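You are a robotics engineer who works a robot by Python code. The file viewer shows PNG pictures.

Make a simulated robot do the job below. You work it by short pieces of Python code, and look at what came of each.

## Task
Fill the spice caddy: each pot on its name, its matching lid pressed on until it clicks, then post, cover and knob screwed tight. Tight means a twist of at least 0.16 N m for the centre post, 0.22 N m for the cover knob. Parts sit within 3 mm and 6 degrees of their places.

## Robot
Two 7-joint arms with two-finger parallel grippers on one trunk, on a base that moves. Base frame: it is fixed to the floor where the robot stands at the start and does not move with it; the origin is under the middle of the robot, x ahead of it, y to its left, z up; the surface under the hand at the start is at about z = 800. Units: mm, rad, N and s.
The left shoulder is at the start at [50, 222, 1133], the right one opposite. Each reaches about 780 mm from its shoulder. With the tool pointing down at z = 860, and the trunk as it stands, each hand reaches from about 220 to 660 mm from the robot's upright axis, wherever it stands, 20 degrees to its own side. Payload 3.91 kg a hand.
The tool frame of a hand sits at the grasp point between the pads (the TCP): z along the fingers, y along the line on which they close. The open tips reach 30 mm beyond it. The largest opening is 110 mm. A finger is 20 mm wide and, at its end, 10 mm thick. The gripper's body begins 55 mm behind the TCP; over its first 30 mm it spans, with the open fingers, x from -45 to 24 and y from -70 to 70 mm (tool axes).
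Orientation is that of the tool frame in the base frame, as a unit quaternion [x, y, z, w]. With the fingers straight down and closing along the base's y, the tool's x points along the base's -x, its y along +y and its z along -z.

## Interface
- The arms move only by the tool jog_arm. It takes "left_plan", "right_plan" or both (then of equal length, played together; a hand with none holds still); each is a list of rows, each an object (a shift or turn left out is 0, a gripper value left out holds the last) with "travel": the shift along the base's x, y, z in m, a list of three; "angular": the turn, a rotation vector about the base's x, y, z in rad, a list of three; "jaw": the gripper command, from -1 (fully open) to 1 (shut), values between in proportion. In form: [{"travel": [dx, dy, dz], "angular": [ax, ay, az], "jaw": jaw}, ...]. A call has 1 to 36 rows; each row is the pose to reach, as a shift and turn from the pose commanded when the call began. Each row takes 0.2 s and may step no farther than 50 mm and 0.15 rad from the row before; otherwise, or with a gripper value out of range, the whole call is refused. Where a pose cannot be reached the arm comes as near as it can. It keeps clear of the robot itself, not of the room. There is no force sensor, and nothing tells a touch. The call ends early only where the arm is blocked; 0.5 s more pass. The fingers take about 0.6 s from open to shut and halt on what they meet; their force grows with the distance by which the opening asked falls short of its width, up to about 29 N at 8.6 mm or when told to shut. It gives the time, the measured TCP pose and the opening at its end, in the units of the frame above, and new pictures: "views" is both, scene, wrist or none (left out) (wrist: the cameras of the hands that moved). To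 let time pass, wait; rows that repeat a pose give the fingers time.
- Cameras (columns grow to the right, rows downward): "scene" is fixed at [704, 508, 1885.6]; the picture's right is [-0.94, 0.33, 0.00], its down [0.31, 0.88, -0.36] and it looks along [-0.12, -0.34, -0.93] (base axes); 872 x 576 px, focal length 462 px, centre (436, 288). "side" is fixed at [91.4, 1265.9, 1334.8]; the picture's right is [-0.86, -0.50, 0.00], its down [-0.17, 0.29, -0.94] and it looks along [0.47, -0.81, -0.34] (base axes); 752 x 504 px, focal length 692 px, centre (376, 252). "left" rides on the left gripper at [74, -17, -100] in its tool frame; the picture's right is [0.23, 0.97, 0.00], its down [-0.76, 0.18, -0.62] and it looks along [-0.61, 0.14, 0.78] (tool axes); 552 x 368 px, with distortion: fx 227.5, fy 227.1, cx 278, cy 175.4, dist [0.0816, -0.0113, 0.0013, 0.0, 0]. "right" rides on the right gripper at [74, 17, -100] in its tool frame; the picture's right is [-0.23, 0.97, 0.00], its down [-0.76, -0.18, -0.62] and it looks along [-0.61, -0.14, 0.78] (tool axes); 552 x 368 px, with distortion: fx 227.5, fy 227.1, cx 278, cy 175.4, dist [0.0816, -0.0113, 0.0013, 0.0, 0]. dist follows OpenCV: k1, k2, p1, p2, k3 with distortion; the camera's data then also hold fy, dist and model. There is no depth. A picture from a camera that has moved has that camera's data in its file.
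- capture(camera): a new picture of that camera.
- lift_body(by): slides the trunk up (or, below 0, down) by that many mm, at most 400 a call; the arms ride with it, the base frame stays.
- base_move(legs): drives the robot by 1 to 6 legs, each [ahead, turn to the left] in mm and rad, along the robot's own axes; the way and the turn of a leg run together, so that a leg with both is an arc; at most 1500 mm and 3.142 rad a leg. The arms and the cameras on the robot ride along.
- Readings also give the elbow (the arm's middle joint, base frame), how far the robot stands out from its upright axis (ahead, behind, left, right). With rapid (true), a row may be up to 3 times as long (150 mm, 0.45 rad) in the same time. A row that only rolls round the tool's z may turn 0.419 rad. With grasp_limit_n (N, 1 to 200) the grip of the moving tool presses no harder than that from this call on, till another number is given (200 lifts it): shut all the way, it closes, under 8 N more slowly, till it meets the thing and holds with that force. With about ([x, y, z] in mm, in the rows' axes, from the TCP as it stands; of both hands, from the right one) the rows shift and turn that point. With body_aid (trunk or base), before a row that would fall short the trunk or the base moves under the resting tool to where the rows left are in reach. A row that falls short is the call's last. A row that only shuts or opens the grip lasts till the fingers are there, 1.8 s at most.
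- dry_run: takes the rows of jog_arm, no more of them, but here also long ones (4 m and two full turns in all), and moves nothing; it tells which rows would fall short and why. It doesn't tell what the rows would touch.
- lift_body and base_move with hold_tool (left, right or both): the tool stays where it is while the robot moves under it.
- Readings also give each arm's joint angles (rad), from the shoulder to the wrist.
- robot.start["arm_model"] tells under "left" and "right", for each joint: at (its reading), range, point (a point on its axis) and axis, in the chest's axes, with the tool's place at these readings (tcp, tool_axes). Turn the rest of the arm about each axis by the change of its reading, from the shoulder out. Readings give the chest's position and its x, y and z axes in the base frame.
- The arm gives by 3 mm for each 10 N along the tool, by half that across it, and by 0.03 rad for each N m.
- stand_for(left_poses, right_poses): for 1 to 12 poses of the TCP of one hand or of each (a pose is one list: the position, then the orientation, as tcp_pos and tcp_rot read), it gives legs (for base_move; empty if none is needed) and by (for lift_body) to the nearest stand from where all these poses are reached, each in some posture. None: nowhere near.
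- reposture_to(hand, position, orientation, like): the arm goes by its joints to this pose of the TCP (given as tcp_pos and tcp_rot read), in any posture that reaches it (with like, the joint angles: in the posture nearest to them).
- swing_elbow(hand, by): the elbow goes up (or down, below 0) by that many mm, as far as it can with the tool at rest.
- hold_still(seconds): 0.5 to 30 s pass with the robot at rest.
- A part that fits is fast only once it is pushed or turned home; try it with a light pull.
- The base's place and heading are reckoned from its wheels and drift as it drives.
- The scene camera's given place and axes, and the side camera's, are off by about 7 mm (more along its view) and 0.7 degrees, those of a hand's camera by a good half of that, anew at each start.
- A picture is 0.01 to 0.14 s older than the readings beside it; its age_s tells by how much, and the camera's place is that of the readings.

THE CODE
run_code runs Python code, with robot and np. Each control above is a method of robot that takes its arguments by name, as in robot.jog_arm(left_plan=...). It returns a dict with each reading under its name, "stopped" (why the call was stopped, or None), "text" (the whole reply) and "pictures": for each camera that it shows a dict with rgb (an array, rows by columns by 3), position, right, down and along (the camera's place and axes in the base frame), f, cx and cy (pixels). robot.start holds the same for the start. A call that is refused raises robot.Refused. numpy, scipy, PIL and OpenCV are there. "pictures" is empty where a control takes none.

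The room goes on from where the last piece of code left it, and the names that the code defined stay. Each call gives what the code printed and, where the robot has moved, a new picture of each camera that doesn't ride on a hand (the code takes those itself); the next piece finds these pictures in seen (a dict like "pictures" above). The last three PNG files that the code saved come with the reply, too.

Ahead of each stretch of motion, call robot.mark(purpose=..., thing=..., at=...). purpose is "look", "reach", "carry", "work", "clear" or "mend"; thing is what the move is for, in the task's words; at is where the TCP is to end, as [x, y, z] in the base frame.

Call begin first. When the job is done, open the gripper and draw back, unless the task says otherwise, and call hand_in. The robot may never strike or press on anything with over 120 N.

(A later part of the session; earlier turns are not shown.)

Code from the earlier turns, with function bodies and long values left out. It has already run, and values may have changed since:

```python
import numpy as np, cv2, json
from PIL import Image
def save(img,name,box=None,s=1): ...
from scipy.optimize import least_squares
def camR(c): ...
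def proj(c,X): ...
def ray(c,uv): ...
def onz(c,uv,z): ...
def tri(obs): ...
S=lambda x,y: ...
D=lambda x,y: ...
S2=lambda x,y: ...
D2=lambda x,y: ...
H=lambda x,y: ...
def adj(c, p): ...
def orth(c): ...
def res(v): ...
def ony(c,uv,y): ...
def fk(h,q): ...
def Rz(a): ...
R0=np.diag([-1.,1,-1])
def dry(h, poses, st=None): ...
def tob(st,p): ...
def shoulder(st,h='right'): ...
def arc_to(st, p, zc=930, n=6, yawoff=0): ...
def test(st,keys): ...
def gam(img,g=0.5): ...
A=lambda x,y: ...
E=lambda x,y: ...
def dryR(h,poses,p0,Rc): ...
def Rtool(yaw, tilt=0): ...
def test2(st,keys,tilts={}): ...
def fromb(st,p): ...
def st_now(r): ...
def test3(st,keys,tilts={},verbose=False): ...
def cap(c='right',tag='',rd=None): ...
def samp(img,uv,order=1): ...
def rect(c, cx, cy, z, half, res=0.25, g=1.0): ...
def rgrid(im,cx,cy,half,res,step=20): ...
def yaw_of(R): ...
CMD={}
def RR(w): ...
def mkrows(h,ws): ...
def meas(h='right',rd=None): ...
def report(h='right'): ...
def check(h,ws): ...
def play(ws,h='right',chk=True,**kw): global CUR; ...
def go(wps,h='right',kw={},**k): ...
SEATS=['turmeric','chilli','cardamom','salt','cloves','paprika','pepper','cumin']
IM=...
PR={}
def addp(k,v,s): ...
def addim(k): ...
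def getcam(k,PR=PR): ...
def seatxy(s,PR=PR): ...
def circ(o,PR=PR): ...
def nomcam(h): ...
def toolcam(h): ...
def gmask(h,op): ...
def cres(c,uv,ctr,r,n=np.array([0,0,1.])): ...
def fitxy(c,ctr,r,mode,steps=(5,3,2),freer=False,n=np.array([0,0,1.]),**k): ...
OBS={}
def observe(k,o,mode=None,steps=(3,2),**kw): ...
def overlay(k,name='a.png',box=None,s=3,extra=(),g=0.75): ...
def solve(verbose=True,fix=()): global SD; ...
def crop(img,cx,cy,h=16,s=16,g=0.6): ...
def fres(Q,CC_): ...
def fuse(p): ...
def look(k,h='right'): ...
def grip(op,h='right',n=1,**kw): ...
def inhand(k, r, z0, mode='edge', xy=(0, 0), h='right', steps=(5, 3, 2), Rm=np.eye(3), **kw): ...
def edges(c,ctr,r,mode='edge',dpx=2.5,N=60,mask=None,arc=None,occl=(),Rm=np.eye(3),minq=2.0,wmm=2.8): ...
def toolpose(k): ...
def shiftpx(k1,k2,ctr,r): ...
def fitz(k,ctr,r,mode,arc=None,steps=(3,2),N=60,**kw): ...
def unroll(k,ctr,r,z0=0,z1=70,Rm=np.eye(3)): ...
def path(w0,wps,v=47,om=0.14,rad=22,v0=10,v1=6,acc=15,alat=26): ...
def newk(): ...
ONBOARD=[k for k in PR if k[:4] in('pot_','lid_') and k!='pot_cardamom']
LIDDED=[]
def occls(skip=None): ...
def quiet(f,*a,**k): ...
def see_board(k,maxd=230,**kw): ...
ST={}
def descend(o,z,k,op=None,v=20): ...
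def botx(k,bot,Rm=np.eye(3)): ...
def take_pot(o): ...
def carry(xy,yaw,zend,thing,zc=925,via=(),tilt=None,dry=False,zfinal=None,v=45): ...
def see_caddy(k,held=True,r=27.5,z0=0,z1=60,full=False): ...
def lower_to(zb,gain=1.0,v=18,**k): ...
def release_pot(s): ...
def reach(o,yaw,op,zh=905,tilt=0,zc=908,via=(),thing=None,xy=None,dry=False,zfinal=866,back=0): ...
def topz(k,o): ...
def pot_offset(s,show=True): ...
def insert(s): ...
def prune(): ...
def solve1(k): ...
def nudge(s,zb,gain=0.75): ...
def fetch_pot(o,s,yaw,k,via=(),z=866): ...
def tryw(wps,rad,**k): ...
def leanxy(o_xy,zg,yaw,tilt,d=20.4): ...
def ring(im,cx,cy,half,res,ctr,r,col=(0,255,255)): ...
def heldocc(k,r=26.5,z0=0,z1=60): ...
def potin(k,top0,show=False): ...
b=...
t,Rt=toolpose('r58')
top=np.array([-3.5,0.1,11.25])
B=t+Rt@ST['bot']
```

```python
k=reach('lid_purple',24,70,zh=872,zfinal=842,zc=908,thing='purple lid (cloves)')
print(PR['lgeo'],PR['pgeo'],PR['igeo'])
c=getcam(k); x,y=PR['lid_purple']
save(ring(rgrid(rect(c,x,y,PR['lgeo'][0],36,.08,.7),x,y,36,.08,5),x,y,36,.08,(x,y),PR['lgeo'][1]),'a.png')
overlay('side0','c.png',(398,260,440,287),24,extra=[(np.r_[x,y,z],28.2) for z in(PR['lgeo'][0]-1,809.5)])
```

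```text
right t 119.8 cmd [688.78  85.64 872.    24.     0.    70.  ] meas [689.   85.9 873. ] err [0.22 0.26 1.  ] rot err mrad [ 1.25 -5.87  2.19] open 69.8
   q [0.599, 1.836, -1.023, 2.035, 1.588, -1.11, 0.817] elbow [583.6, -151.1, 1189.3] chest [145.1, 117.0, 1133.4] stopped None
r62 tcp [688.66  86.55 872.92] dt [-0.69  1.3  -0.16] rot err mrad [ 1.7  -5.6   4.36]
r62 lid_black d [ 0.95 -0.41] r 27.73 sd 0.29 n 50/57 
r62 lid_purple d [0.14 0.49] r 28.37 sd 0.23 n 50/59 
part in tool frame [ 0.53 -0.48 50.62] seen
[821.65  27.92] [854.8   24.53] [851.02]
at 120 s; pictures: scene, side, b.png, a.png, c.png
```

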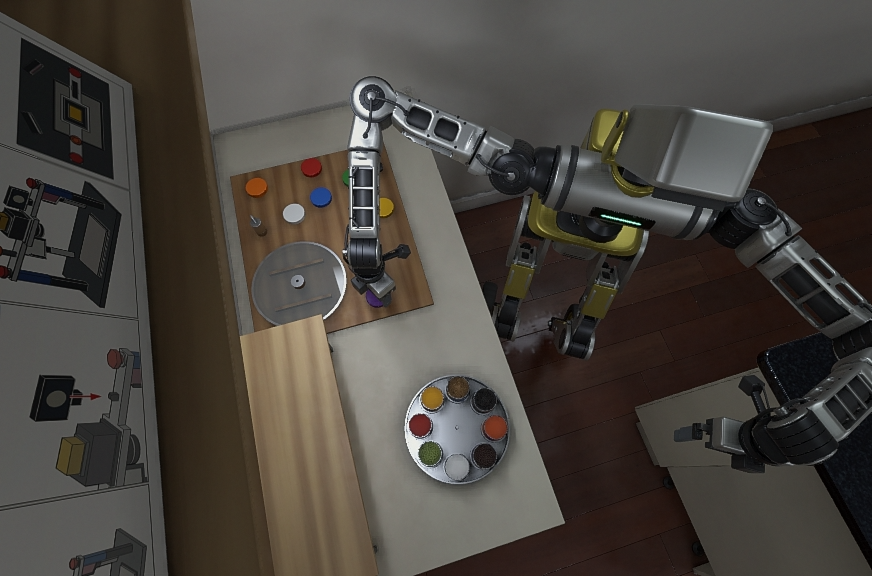

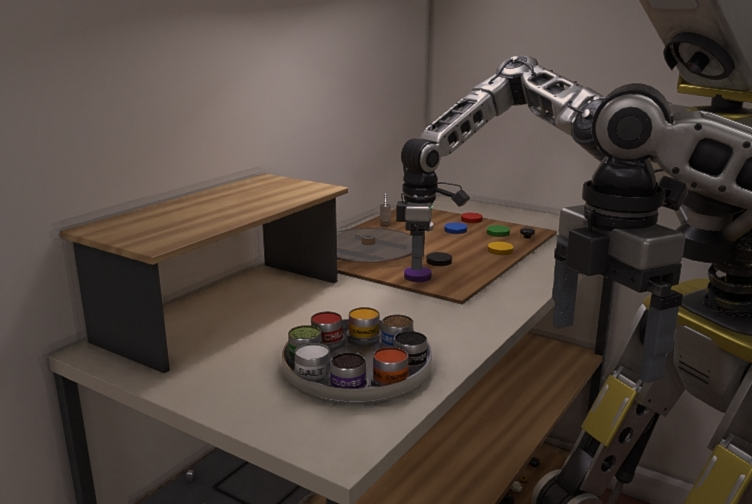

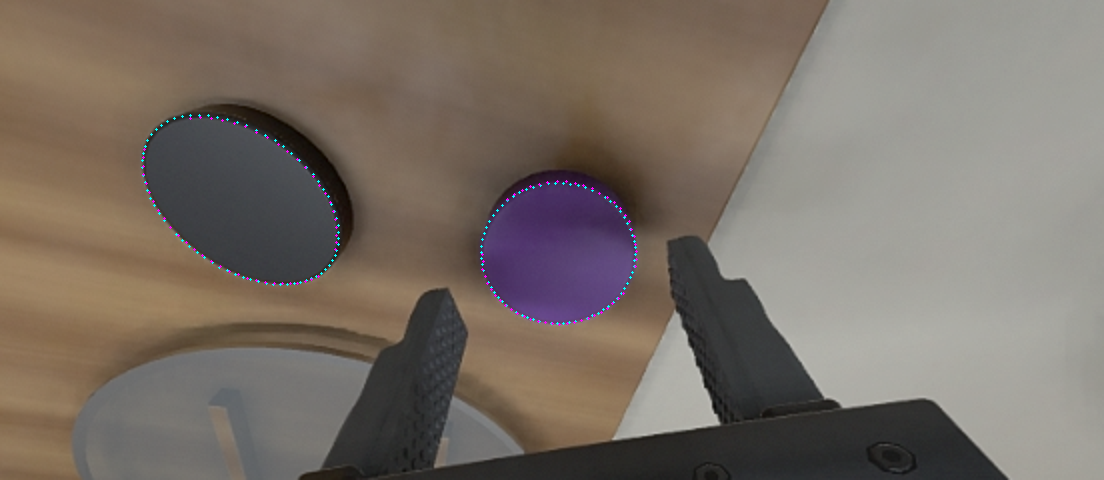

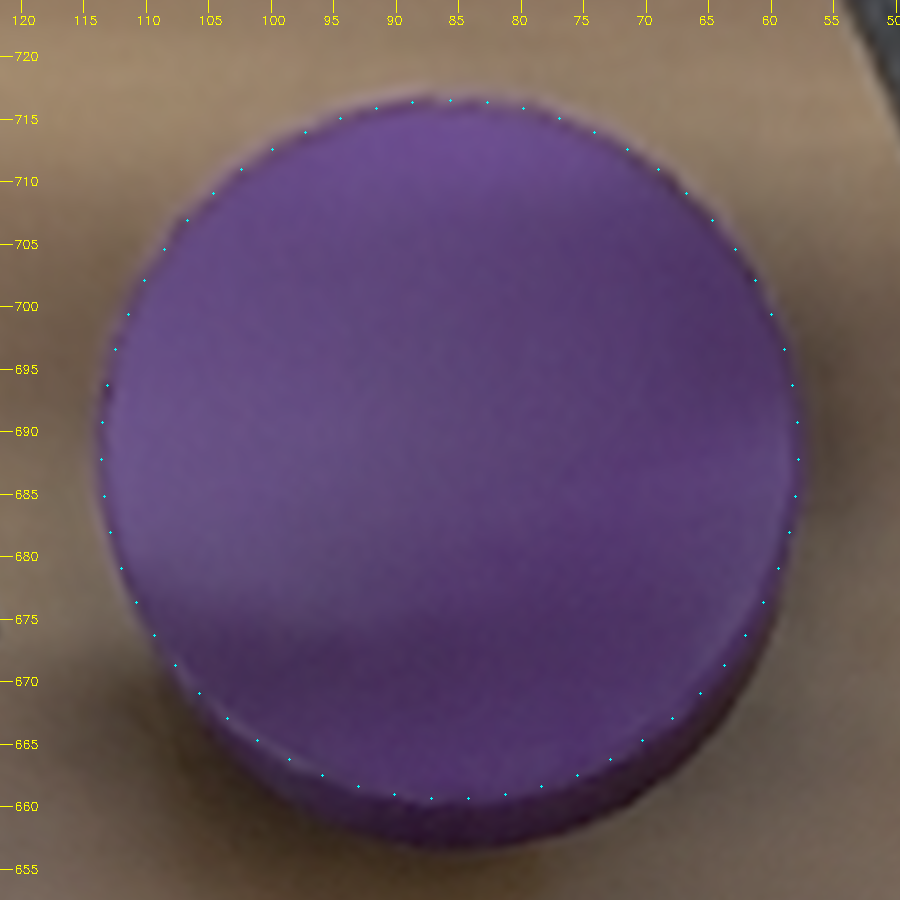

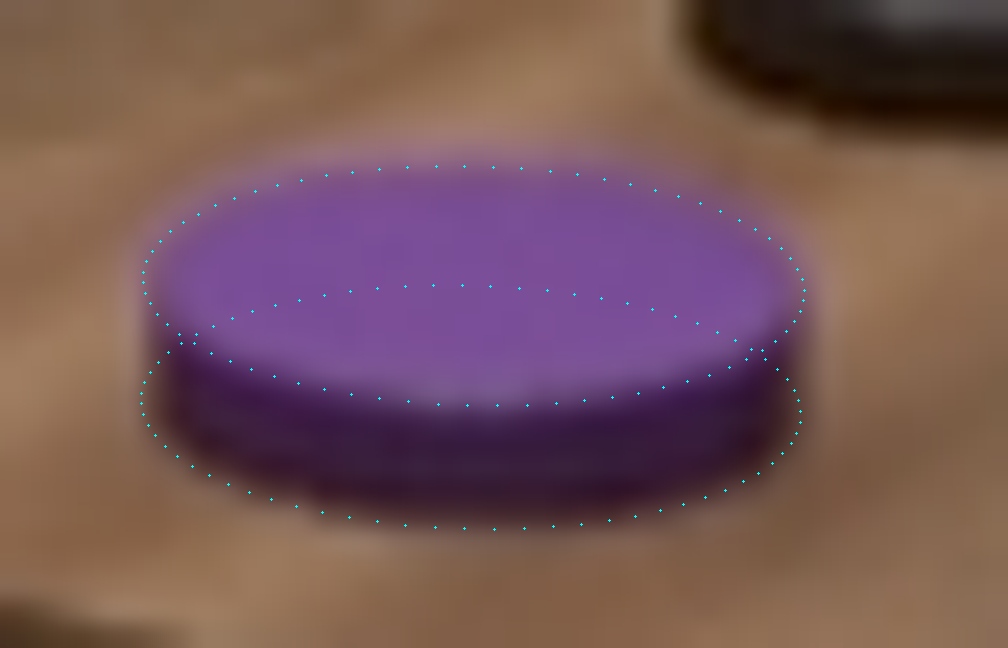

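```python
LR=28.35; LH=11.8
def lidin(k,top0,Rm=np.eye(3),show=None,zs=1.0,steps=(3,1.8,1.2),near=True):
    c=dict(toolcam('right'),rgb=IM[k]['rgb']); m=gmask('right',IM[k]['op']); ctr=np.array(top0,float); n=Rm[:,2]
    for d in steps:
        u1=edges(c,ctr+n*.5,LR,'edge',dpx=d,N=70,mask=m,Rm=Rm,arc=(80,300)); u2=edges(c,ctr+n*LH,LR,'edge',dpx=d,N=40,mask=m,Rm=Rm,arc=(-45,70)) if near else np.zeros((0,2))
        s=least_squares(lambda v:np.r_[cres(c,u1,v+n*.5,LR,n),cres(c,u2,v+n*LH,LR,n),(v[2]-top0[2])*zs],ctr,loss='cauchy',f_scale=.4); ctr=s.x
    e=s.fun[:-1]; print(k,'lid in hand',ctr,'sd %.2f n %d+%d good %d'%(np.sqrt(np.mean(e[abs(e)<1]**2)),len(u1),len(u2),(abs(e)<1).sum()))
    if show:
        im=np.array(Image.fromarray(gam(c['rgb'],.7)).crop((205,55,355,195)).resize((900,840),Image.BICUBIC)); a=np.linspace(0,6.28,60)
        for cc in(ctr+n*.5,ctr+n*LH):
            for u in (proj(c,cc+np.c_[LR*np.cos(a),LR*np.sin(a),0*a]@Rm.T)-[205,55])*6-.5: cv2.circle(im,(int(round(u[0])),int(round(u[1]))),1,(0,255,255),-1)
        for u in (np.vstack([u1,u2])-[205,55])*6-.5: cv2.circle(im,(int(round(u[0])),int(round(u[1]))),1,(255,0,255),-1)
        save(im,show)
    return ctr
def take_lid(o,Rm=None):
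    grip(40); ONBOARD.remove(o); k=newk(); look(k); see_board(k); solve1(k); t,Rt=toolpose(k); ST.clear()
    Rm=Rt.T@Rz(np.radians(CMD['right'][3]))@R0; t0=Rt.T@(np.r_[PR[o],PR['lgeo'][0]]-t); print('expected',t0); t0[1]=0
    top=lidin(k,t0,Rm,'b.png'); ST.update(k0=k,top=top,Rg=Rt,Rm=Rm,h=13)
k=descend('lid_purple',843,k,op=68); t,Rt=toolpose(k); assert np.abs((Rt.T@(circ('lid_purple')[0]-t))[:2]).max()<2.4
take_lid('lid_purple')
def lid_target(s,yaw,tilt,zb):
    # TCP pose that puts the held lid's lower edge at height zb over the pot
    w=np.r_[0,0,0,yaw,tilt,40]; w[:3]=np.r_[PR['in_'+s]+[.8,-.5],zb]-RR(w)@(ST['top']+ST['Rm'][:,2]*LH); return w
we=lid_target('cloves',24,0,872); print(we); w=CMD['right']
robot.mark(purpose='carry',thing='purple lid (cloves)',at=[float(we[0]),float(we[1]),875.])
play(path(w,[[w[0],w[1],875,24,0,40],[630,290,910,24,0,40],we],rad=[15,120,20],acc=12,v1=4,v=45))
k=newk(); look(k); top=lidin(k,ST['top'],ST['Rm'],'c.png'); see_caddy(k,r=29.5); overlay(k,'a.png',(100,0,460,230),4)
```

```text
right t 120.7 cmd [688.67  85.33 843.    24.     0.    68.  ] meas [688.7  84.1 843.4] err [ 0.03 -1.23  0.4 ] rot err mrad [1.96 0.42 0.23] open 68.5
   q [0.562, 1.787, -1.065, 2.002, 1.539, -1.047, 0.831] elbow [589.7, -147.7, 1177.1] chest [145.2, 117.0, 1133.4] stopped None
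r63 tcp [688.5   84.6  843.41] dt [-0.39  1.    0.02] rot err mrad [2.32 1.56 3.47]
r63 lid_black d [-1.17 -0.23] r 27.26 sd 0.32 n 50/55 DROPPED
r63 lid_purple d [-1.42 -1.28] r 27.85 sd 0.32 n 55/59 
part in tool frame [ 0.92  0.39 22.24]
right t 121.3 cmd [688.67  85.33 843.    24.     0.    40.  ] meas [688.3  84.3 843.4] err [-0.37 -1.03  0.4 ] rot err mrad [1.96 0.42 0.23] open 55.5
   q [0.562, 1.787, -1.065, 2.002, 1.538, -1.047, 0.831] elbow [589.7, -147.7, 1177.1] chest [145.1, 117.0, 1133.4] stopped None
r64 tcp [688.15  84.77 843.36] dt [-0.29  0.93 -0.08] rot err mrad [2.43 1.5  3.79]
r64 lid_black d [ 0.08 -0.89] r 27.56 sd 0.34 n 50/55 
pose corr [ 1.15  0.05 -0.44 -0.01  0.01 -0.  ]
expected [-0.52 -0.59 22.06]
r64 lid in hand [-0.03  0.16 21.22] sd 0.19 n 43+39 good 82
[575 521 905  24   0  40]
right t 124.7 cmd [575. 521. 905.  24.   0.  40.] meas [576.4 519.9 906. ] err [ 1.4 -1.1  1. ] rot err mrad [1.96 0.42 0.23] open 55.5
   q [1.279, 0.255, -1.086, 0.981, 1.103, -1.733, 1.171] elbow [563.7, 238.1, 1060.0] chest [144.9, 116.2, 1133.1] stopped None
r65 tcp [576.72 521.49 905.67] dt [ 0.64  3.18 -0.66] rot err mrad [ 0.36 -0.48  1.86]
r65 lid in hand [ 0.04  0.13 21.16] sd 0.20 n 42+36 good 78
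r65 in_turmeric d [1.33 0.48] r 24.99 sd 0.39 n 50/60 
r65 in_chilli d [1.49 0.63] r 24.53 sd 0.24 n 35/40 
r65 in_salt d [-2.97  0.35] r 24.51 sd 0.35 n 25/27 
r65 in_cloves d [0.97 0.32] r 24.53 sd 0.33 n 18/18 DROPPED
r65 in_paprika d [1.35 0.86] r 24.49 sd 0.24 n 36/38 
r65 in_pepper d [1.37 0.68] r 24.36 sd 0.18 n 26/32 
r65 in_cumin d [1.33 0.62] r 24.30 sd 0.18 n 35/42 
pose corr [-0.5  -0.74 -1.04  0.    0.04  0.09]
at 125 s; pictures: scene, side, b.png, c.png, a.png
```

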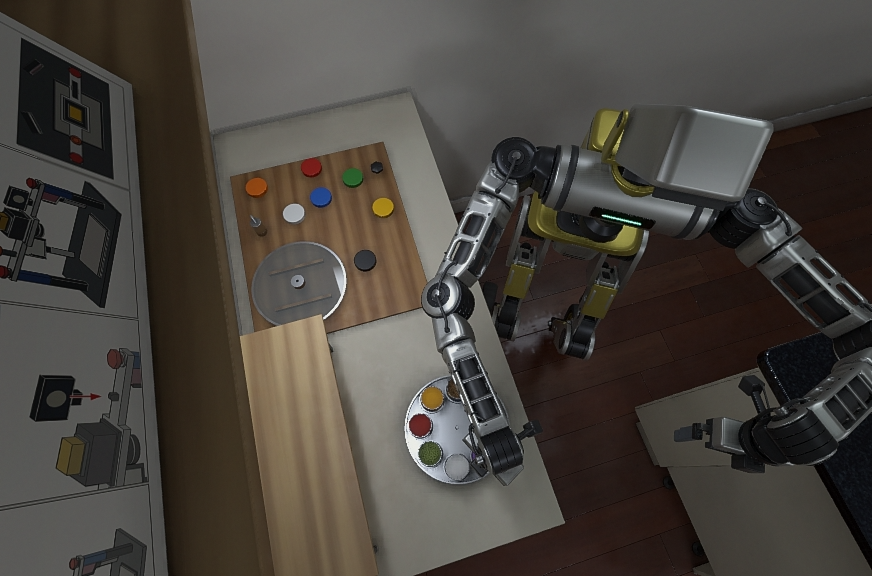

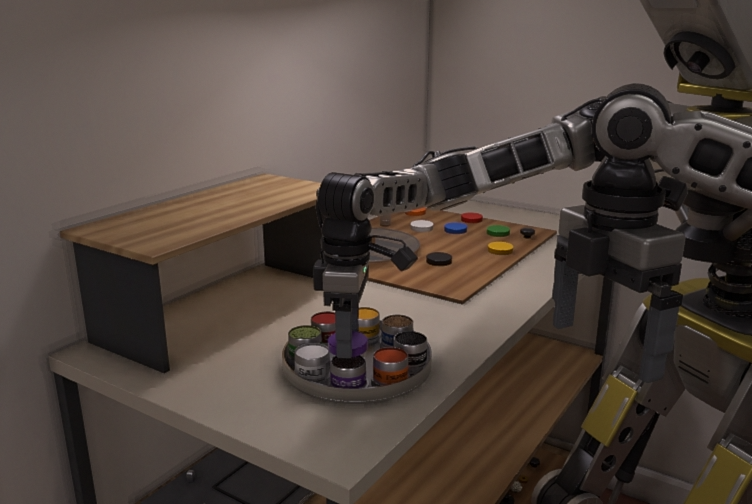

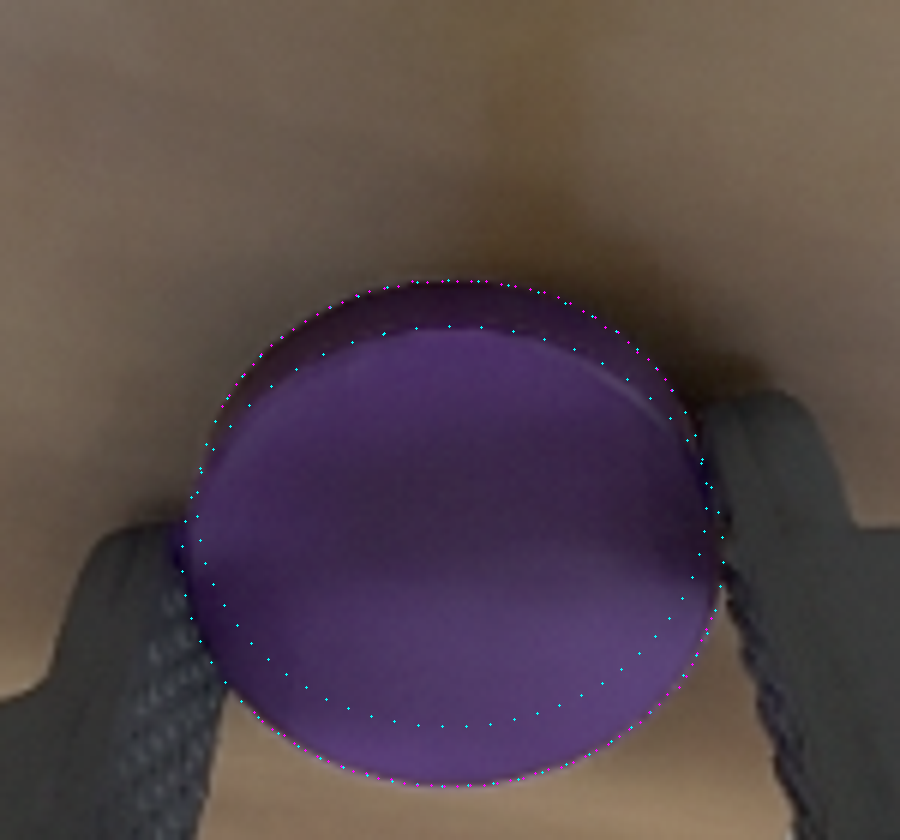

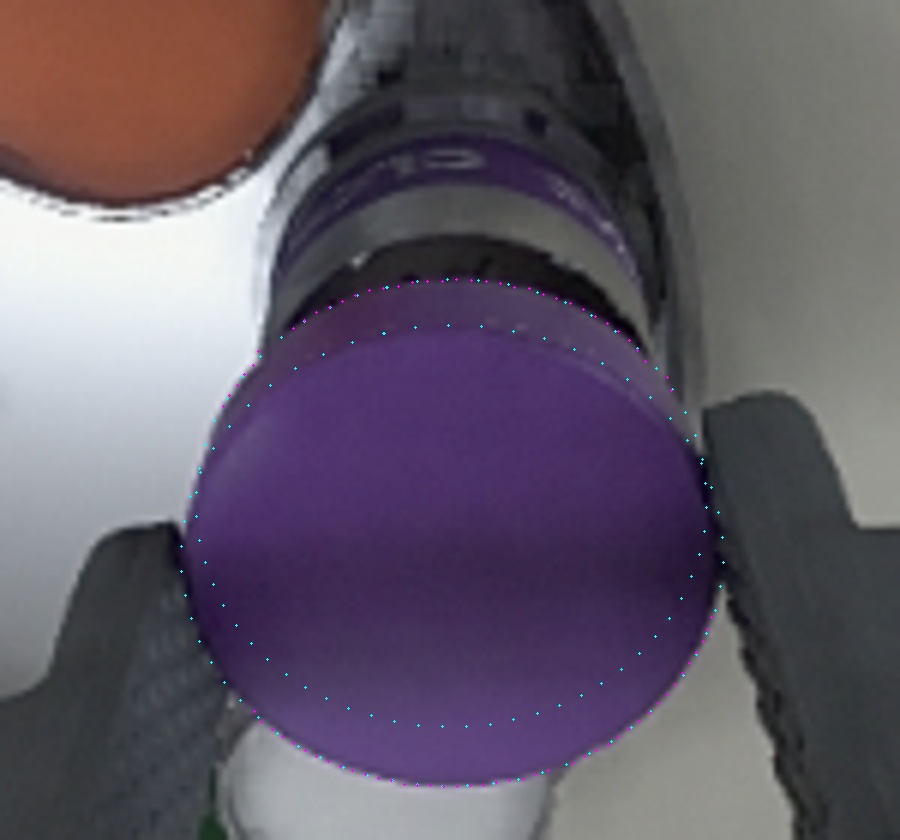

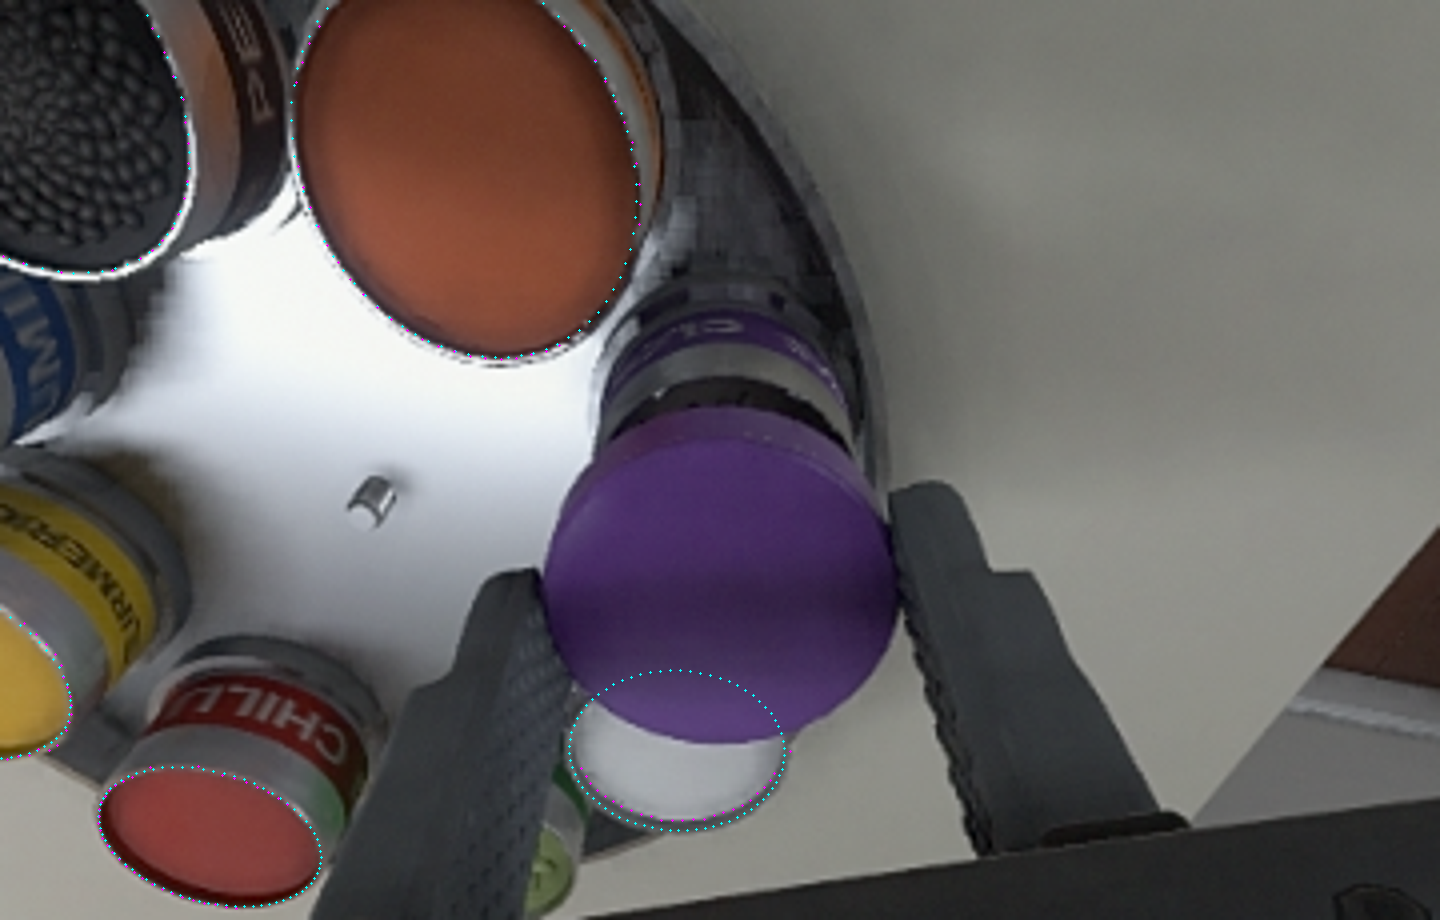

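```python
def see_caddy(k,held=True,r=29.5,only=None):
    ho=heldocc(k,r) if held else []
    for s in SEATS:
        if s in LIDDED:
            o='on_'+s; f=see_lid(k,o,ho+occls('in_'+s)); continue
        if s in('salt','turmeric'): continue
        f=quiet(observe,k,'in_'+s,steps=(3,2),occl=ho+occls('in_'+s),minq=3); o='in_'+s
        if f is not None:
            bad=(f['n']<16 or f['sd']>0.45 or abs(f['r']-circ(o)[1])>0.5)
            print(k,o,'d',f['ctr'][:2]-circ(o)[0][:2],'r %.2f sd %.2f n %d/%d'%(f['r'],f['sd'],f['n'],f['nall']),'DROPPED' if bad else '')
            if bad: OBS.pop((k,o))
    solve1(k)
def see_lid(k,o,occ): return None
for kk in list(OBS):
    if kk[1]=='in_salt' and kk[0] in('r65',): OBS.pop(kk)
def lid_offset(s,k=None,show=True):
    if k is None: k=newk(); look(k); see_caddy(k)
    t,Rt=toolpose(k); top=lidin(k,ST['top'],ST['Rm'],'c.png' if show else None); ST['now']=top
    B=t+Rt@(top+ST['Rm'][:,2]*LH); d=PR['in_'+s]-B[:2]
    print('lid lower edge at',B,'top z %.2f'%(B[2]+LH),'d',d,'lean mrad',1000*(Rt@ST['Rm'][:,2])[:2]); ST.update(k=k,B=B,d=d); return d
see_caddy(k); solve(['igeo','in_cloves','caddy']); lid_offset('cloves',k,False)
lower_to(854.3,gain=0.8); lid_offset('cloves')
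```

```text
r65 in_chilli d [ 0.42 -0.11] r 24.52 sd 0.24 n 35/40 
r65 in_cloves d [-0.09 -0.23] r 24.54 sd 0.33 n 19/20 
r65 in_paprika d [0.22 0.28] r 24.53 sd 0.26 n 36/38 
r65 in_pepper d [0.18 0.07] r 24.36 sd 0.17 n 26/32 
r65 in_cumin d [ 0.12 -0.06] r 24.31 sd 0.19 n 35/42 
pose corr [-0.44 -0.86 -0.65  0.04 -0.01  0.03]
caddy [607.9  445.75 -65.9 ] +- [0.09 0.09 0.03]
igeo [850.99] +- [0.49]
in_cloves [574.76 521.84] +- [0.11 0.11]
r65 lid in hand [ 0.07  0.11 21.23] sd 0.20 n 42+36 good 78
lid lower edge at [575.63 520.95 872.55] top z 884.35 d [-0.86  0.89] lean mrad [ 1.06 -2.03]
right t 125.5 cmd [574.31 521.71 886.75  24.     0.    40.  ] meas [573.1 523.  887.1] err [-1.21  1.29  0.35] rot err mrad [1.96 0.42 0.23] open 55.5
   q [1.248, 0.246, -1.093, 0.967, 1.087, -1.698, 1.168] elbow [559.2, 234.1, 1047.1] chest [145.0, 116.2, 1133.2] stopped None
r66 tcp [573.42 523.06 886.86] dt [ 0.65  0.11 -0.48] rot err mrad [ 1.63 -0.01  4.61]
r66 in_chilli d [0.23 1.15] r 24.52 sd 0.35 n 31/36 
r66 in_paprika d [0.3 1. ] r 24.40 sd 0.34 n 42/42 
r66 in_pepper d [0.45 1.16] r 24.32 sd 0.18 n 32/35 
r66 in_cumin d [0.41 1.25] r 24.26 sd 0.15 n 29/31 
pose corr [-0.83 -0.27 -0.41  0.01 -0.02 -0.  ]
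r66 lid in hand [ 2.75  0.34 18.23] sd 0.32 n 38+22 good 53
lid lower edge at [570.47 521.3  856.97] top z 868.77 d [4.29 0.54] lean mrad [ 1.16 -1.19]
at 125 s; pictures: scene, side, c.png
```

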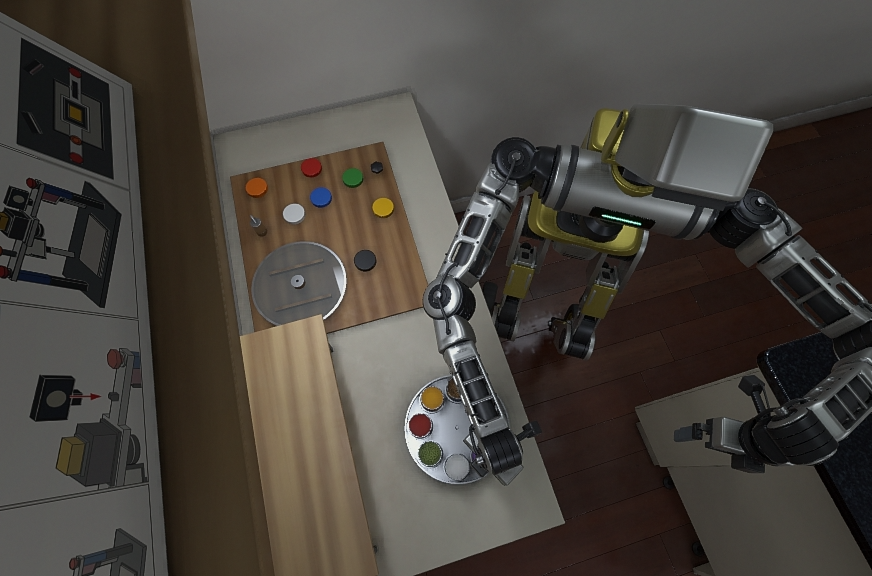

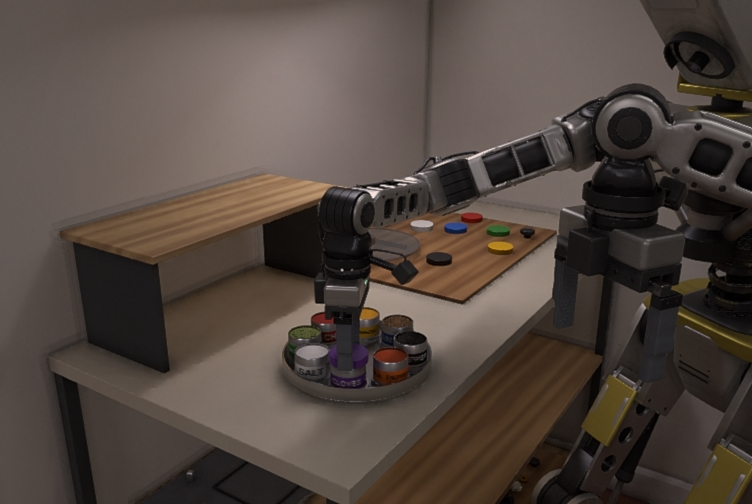

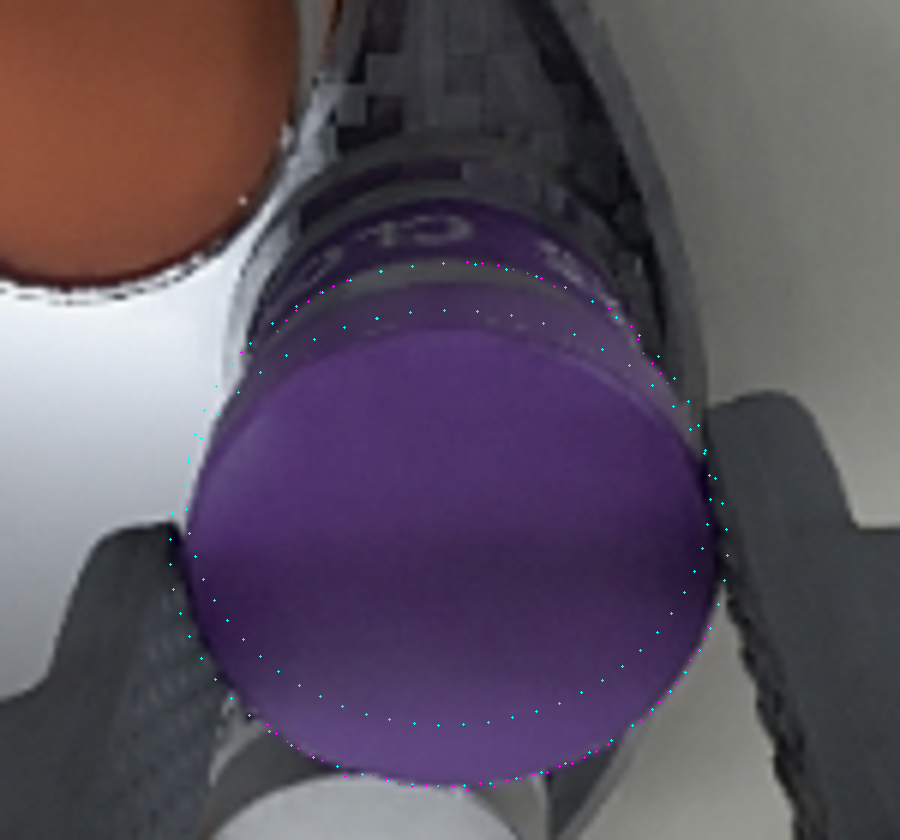

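```python
def lid_offset(s,k=None,show=True,steps=(1.3,1.0)):
    if k is None: k=newk(); look(k); see_caddy(k)
    t,Rt=toolpose(k); top=lidin(k,ST['top'],ST['Rm'],'c.png' if show else None,steps=steps); ST['now']=top
    B=t+Rt@(top+ST['Rm'][:,2]*LH); d=PR['in_'+s]-B[:2]
    print('lid lower edge at',B,'top z %.2f'%(B[2]+LH),'d',d,'lean mrad',1000*(Rt@ST['Rm'][:,2])[:2]); ST.update(k=k,B=B,d=d); return d
lid_offset('cloves','r66')
```

```text
r66 lid in hand [ 0.12  0.03 21.11] sd 0.26 n 39+28 good 67
lid lower edge at [573.   522.1  854.09] top z 865.89 d [ 1.76 -0.26] lean mrad [ 1.16 -1.19]
at 125 s; pictures: c.png
```

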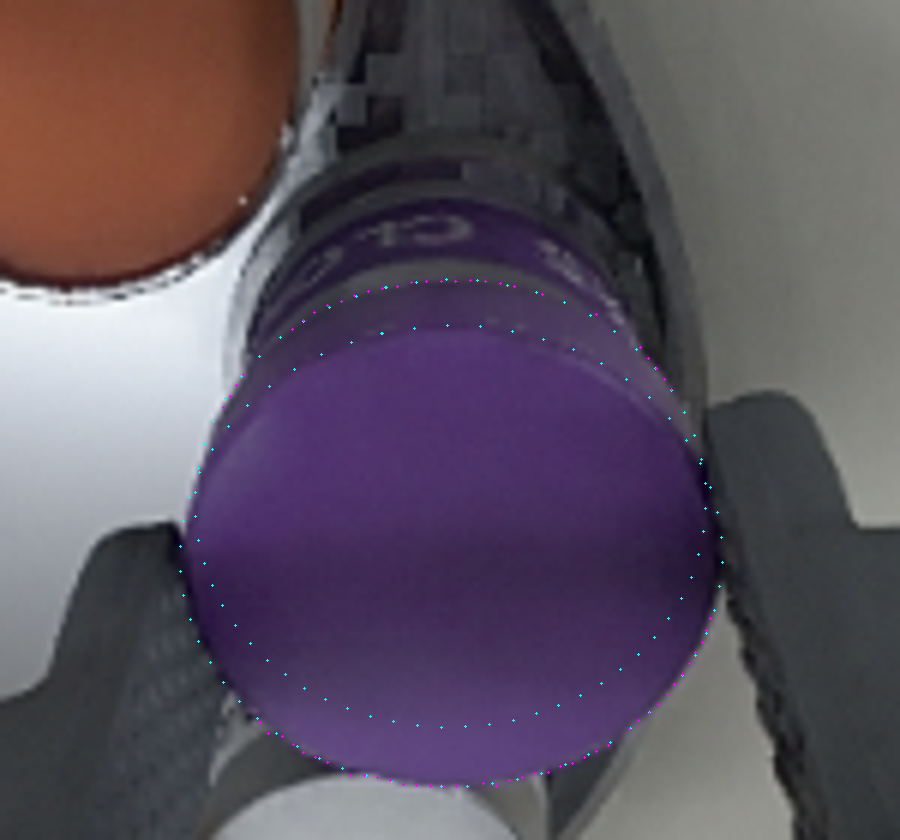

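```python
robot.mark(purpose='work',thing='purple lid (cloves)',at=[575.5,521.5,873.5])
w=CMD['right'].copy(); w[:2]+=0.72*ST['d']; z0=w[2]; ws=[]
for e in(0.8,4,8.5,13.3):
    q=w.copy(); q[2]=z0-e; ws.append(q)
play(ws); lid_offset('cloves',steps=(2,1.2))
save(gam(seen['side']['rgb'],.7),'a.png',(315,335,385,395),12)
```

```text
right t 126.5 cmd [575.58 521.52 873.45  24.     0.    40.  ] meas [575.4 520.9 874.8] err [-0.18 -0.62  1.35] rot err mrad [ 4.33 -1.12  0.23] open 55.5
   q [1.232, 0.241, -1.096, 0.949, 1.077, -1.674, 1.155] elbow [557.7, 232.8, 1048.4] chest [144.6, 115.8, 1133.2] stopped None
r67 tcp [574.44 521.63 874.85] dt [-1.91  1.47  0.1 ] rot err mrad [3.02 0.59 4.82]
r67 in_chilli d [-0.98  0.16] r 24.47 sd 0.17 n 23/29 
r67 in_paprika d [-0.12 -0.57] r 24.27 sd 0.23 n 38/39 
r67 in_pepper d [-0.01 -0.01] r 24.18 sd 0.20 n 26/29 
r67 in_cumin d [-0.33  0.66] r 23.94 sd 0.14 n 21/24 DROPPED
pose corr [ 0.75  0.54 -0.58 -0.01 -0.02  0.01]
r67 lid in hand [ 0.34 -0.04 20.83] sd 0.34 n 42+36 good 76
lid lower edge at [574.1  522.23 843.03] top z 854.83 d [ 0.66 -0.39] lean mrad [1.   0.43]
at 126 s; pictures: scene, side, c.png, a.png
```

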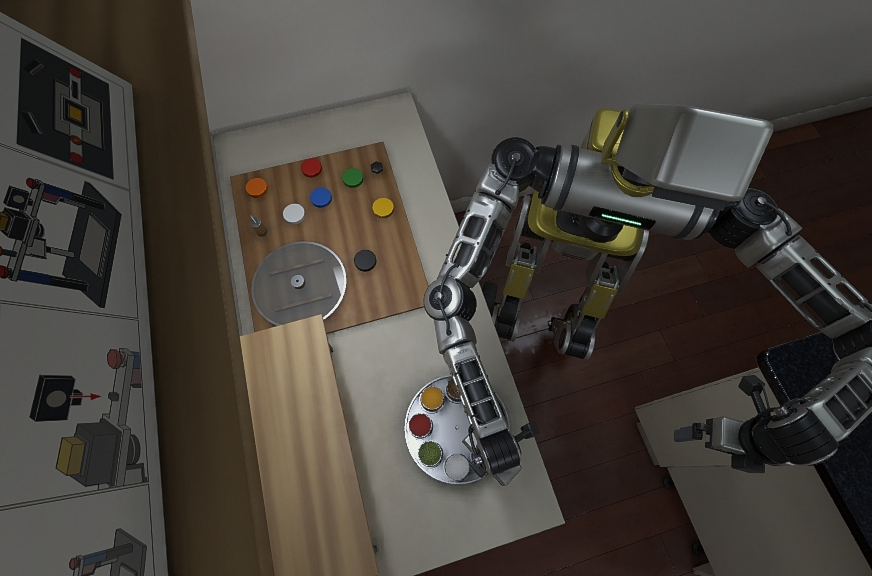

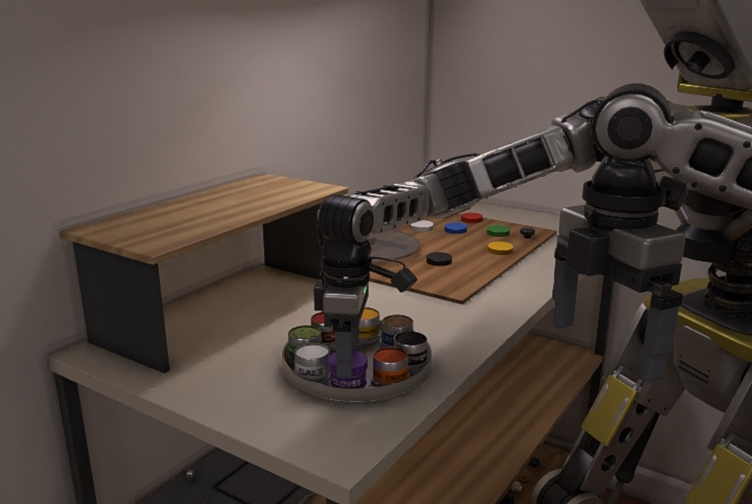

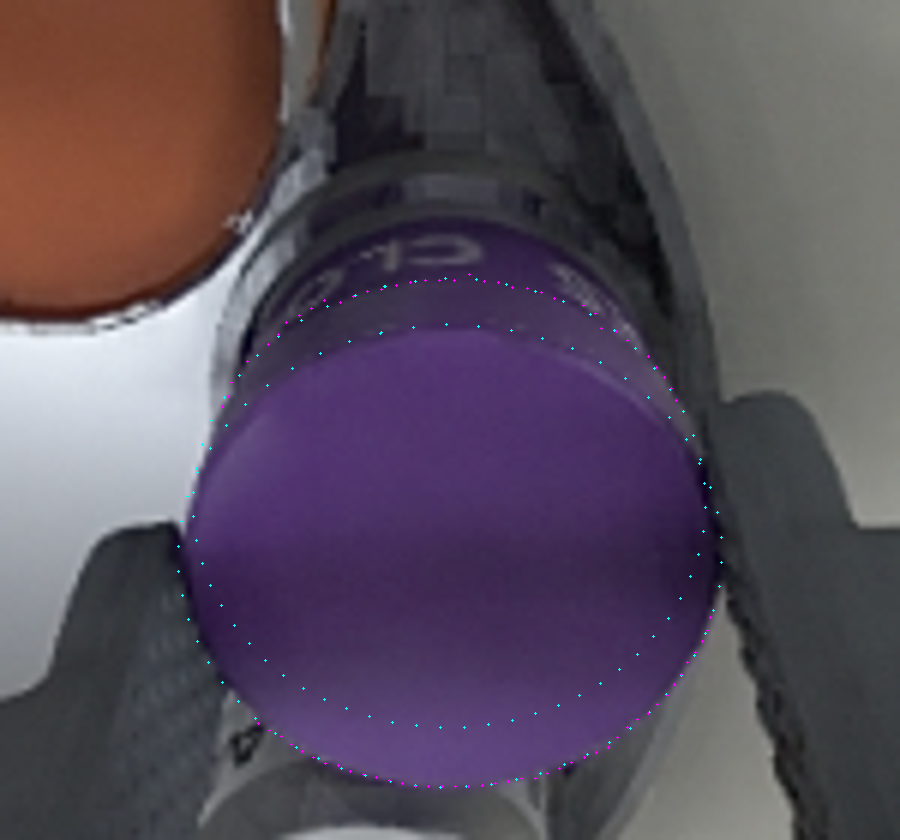

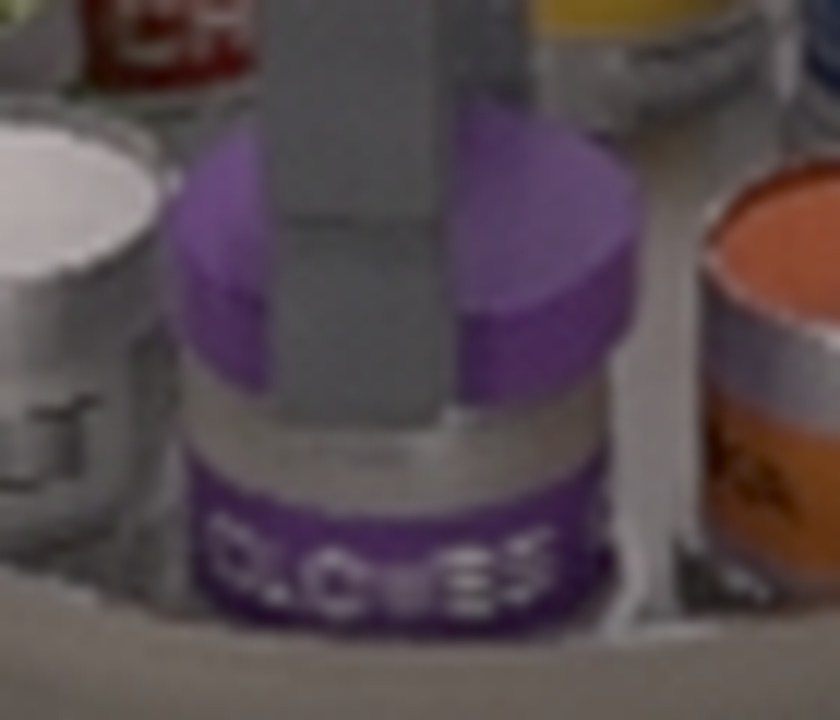

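```python
w=CMD['right'].copy(); z0=w[2]; ws=[]
for e in(3,6,8.5,8.5):
    q=w.copy(); q[2]=z0-e; ws.append(q)
play(ws); lid_offset('cloves',steps=(2,1.2))
p=cap('side'); save(gam(p['rgb'],.7),'a.png',(315,335,385,395),12)
```

```text
right t 127.3 cmd [575.58 521.52 864.95  24.     0.    40.  ] meas [575.2 520.7 874.5] err [-0.38 -0.82  9.55] rot err mrad [ 2.79 -3.5   4.15] open 55.5
   q [1.23, 0.237, -1.096, 0.944, 1.072, -1.672, 1.152] elbow [557.7, 235.8, 1042.9] chest [143.5, 115.6, 1132.5] stopped None
r68 tcp [574.38 522.15 874.6 ] dt [-1.65  2.9   0.2 ] rot err mrad [ 4.3  -1.88  3.55]
r68 in_chilli d [-0.41  0.59] r 24.51 sd 0.27 n 25/30 
r68 in_paprika d [0.12 0.15] r 24.34 sd 0.27 n 34/38 
r68 in_pepper d [0.05 0.5 ] r 24.40 sd 0.24 n 29/30 
r68 in_cumin d [0.01 1.01] r 23.96 sd 0.12 n 21/21 DROPPED
pose corr [ 0.05  0.2  -0.58  0.01 -0.01  0.  ]
r68 lid in hand [ 0.4   0.01 20.74] sd 0.34 n 41+26 good 67
lid lower edge at [573.86 522.07 842.62] top z 854.42 d [ 0.9  -0.22] lean mrad [3.08 1.58]
at 127 s; pictures: scene, side, c.png, a.png
```

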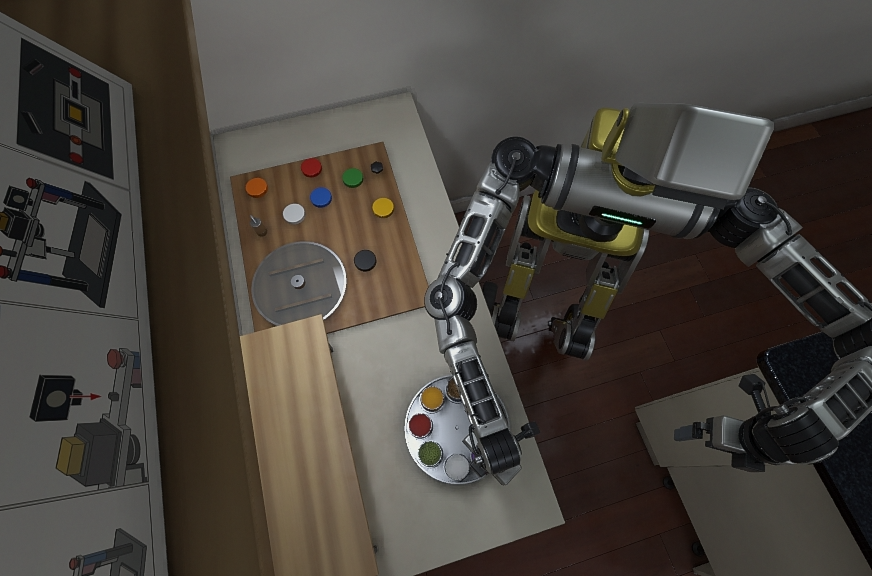

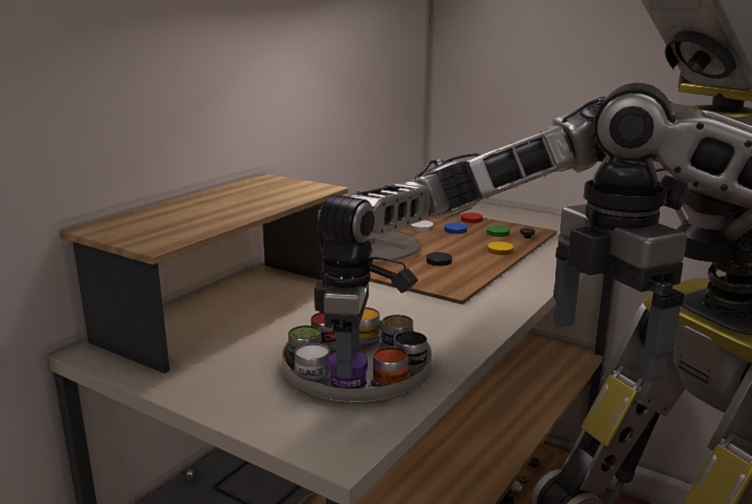

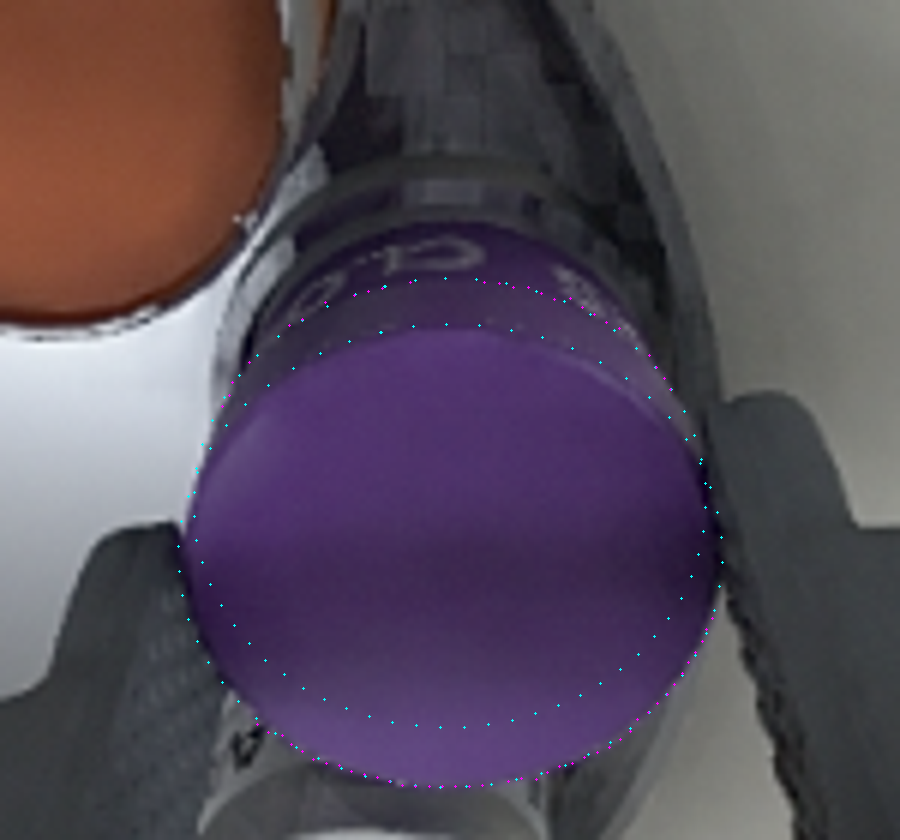

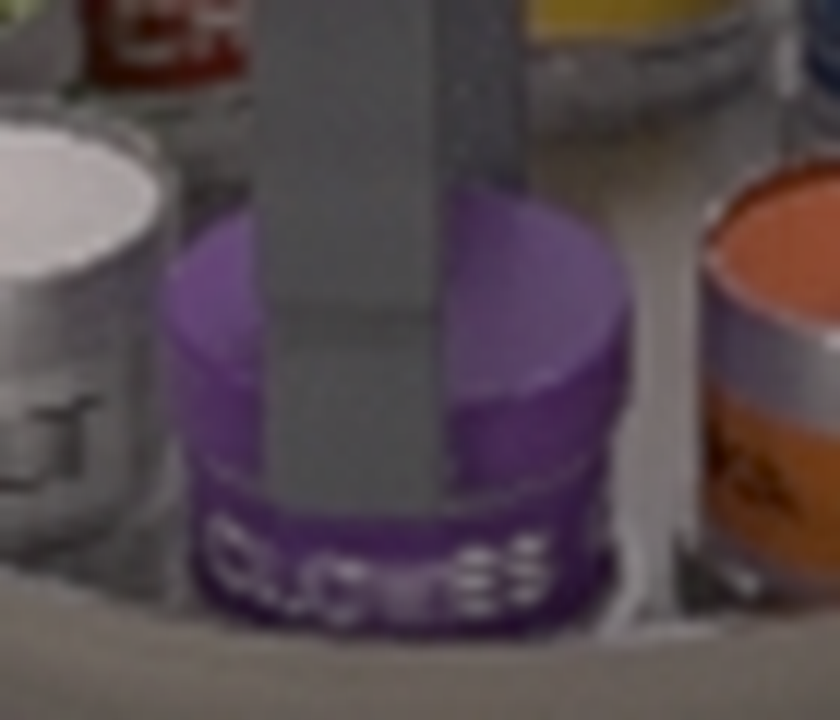

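```python
def prof(k):
    # brightness and colour down the held thing's near side, in the tool frame (fixed if the pot rides with the lid)
    return IM[k]['rgb'][70:125,235:325].astype(float)
w=CMD['right'].copy(); z0=w[2]; ws=[]
for z in(870,874.5,877,878.8):
    q=w.copy(); q[2]=z; ws.append(q)
kp=ST['k']; play(ws); lid_offset('cloves',steps=(2,1.2),show=False)
save(np.hstack([gam(IM[q]['rgb'][65:135,230:330],.6) for q in(kp,ST['k'])]),'b.png',None,8)
p2=cap('side'); save(np.hstack([gam(q['rgb'][335:395,315:385],.7) for q in(p,p2)]),'a.png',None,11)
```

```text
right t 128.5 cmd [575.58 521.52 878.8   24.     0.    40.  ] meas [575.4 521.4 878.2] err [-0.18 -0.12 -0.6 ] rot err mrad [1.96 0.42 2.19] open 55.5
   q [1.234, 0.243, -1.089, 0.956, 1.075, -1.684, 1.157] elbow [558.0, 230.6, 1045.8] chest [146.4, 116.5, 1133.7] stopped None
r69 tcp [574.77 521.79 877.95] dt [-1.27  0.78 -0.49] rot err mrad [2.92 0.45 2.41]
r69 in_chilli d [0.03 0.03] r 24.53 sd 0.24 n 26/31 
r69 in_paprika d [0.03 0.03] r 24.47 sd 0.26 n 33/40 
r69 in_pepper d [-0.11  0.18] r 24.46 sd 0.18 n 26/30 
r69 in_cumin d [-0.08  0.29] r 24.22 sd 0.13 n 23/24 
pose corr [-0.01  0.09 -0.05  0.01  0.01 -0.02]
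r69 lid in hand [ 0.35  0.01 20.84] sd 0.30 n 42+27 good 66
lid lower edge at [574.45 521.73 845.39] top z 857.19 d [0.32 0.11] lean mrad [0.67 0.29]
at 128 s; pictures: scene, side, b.png, a.png
```

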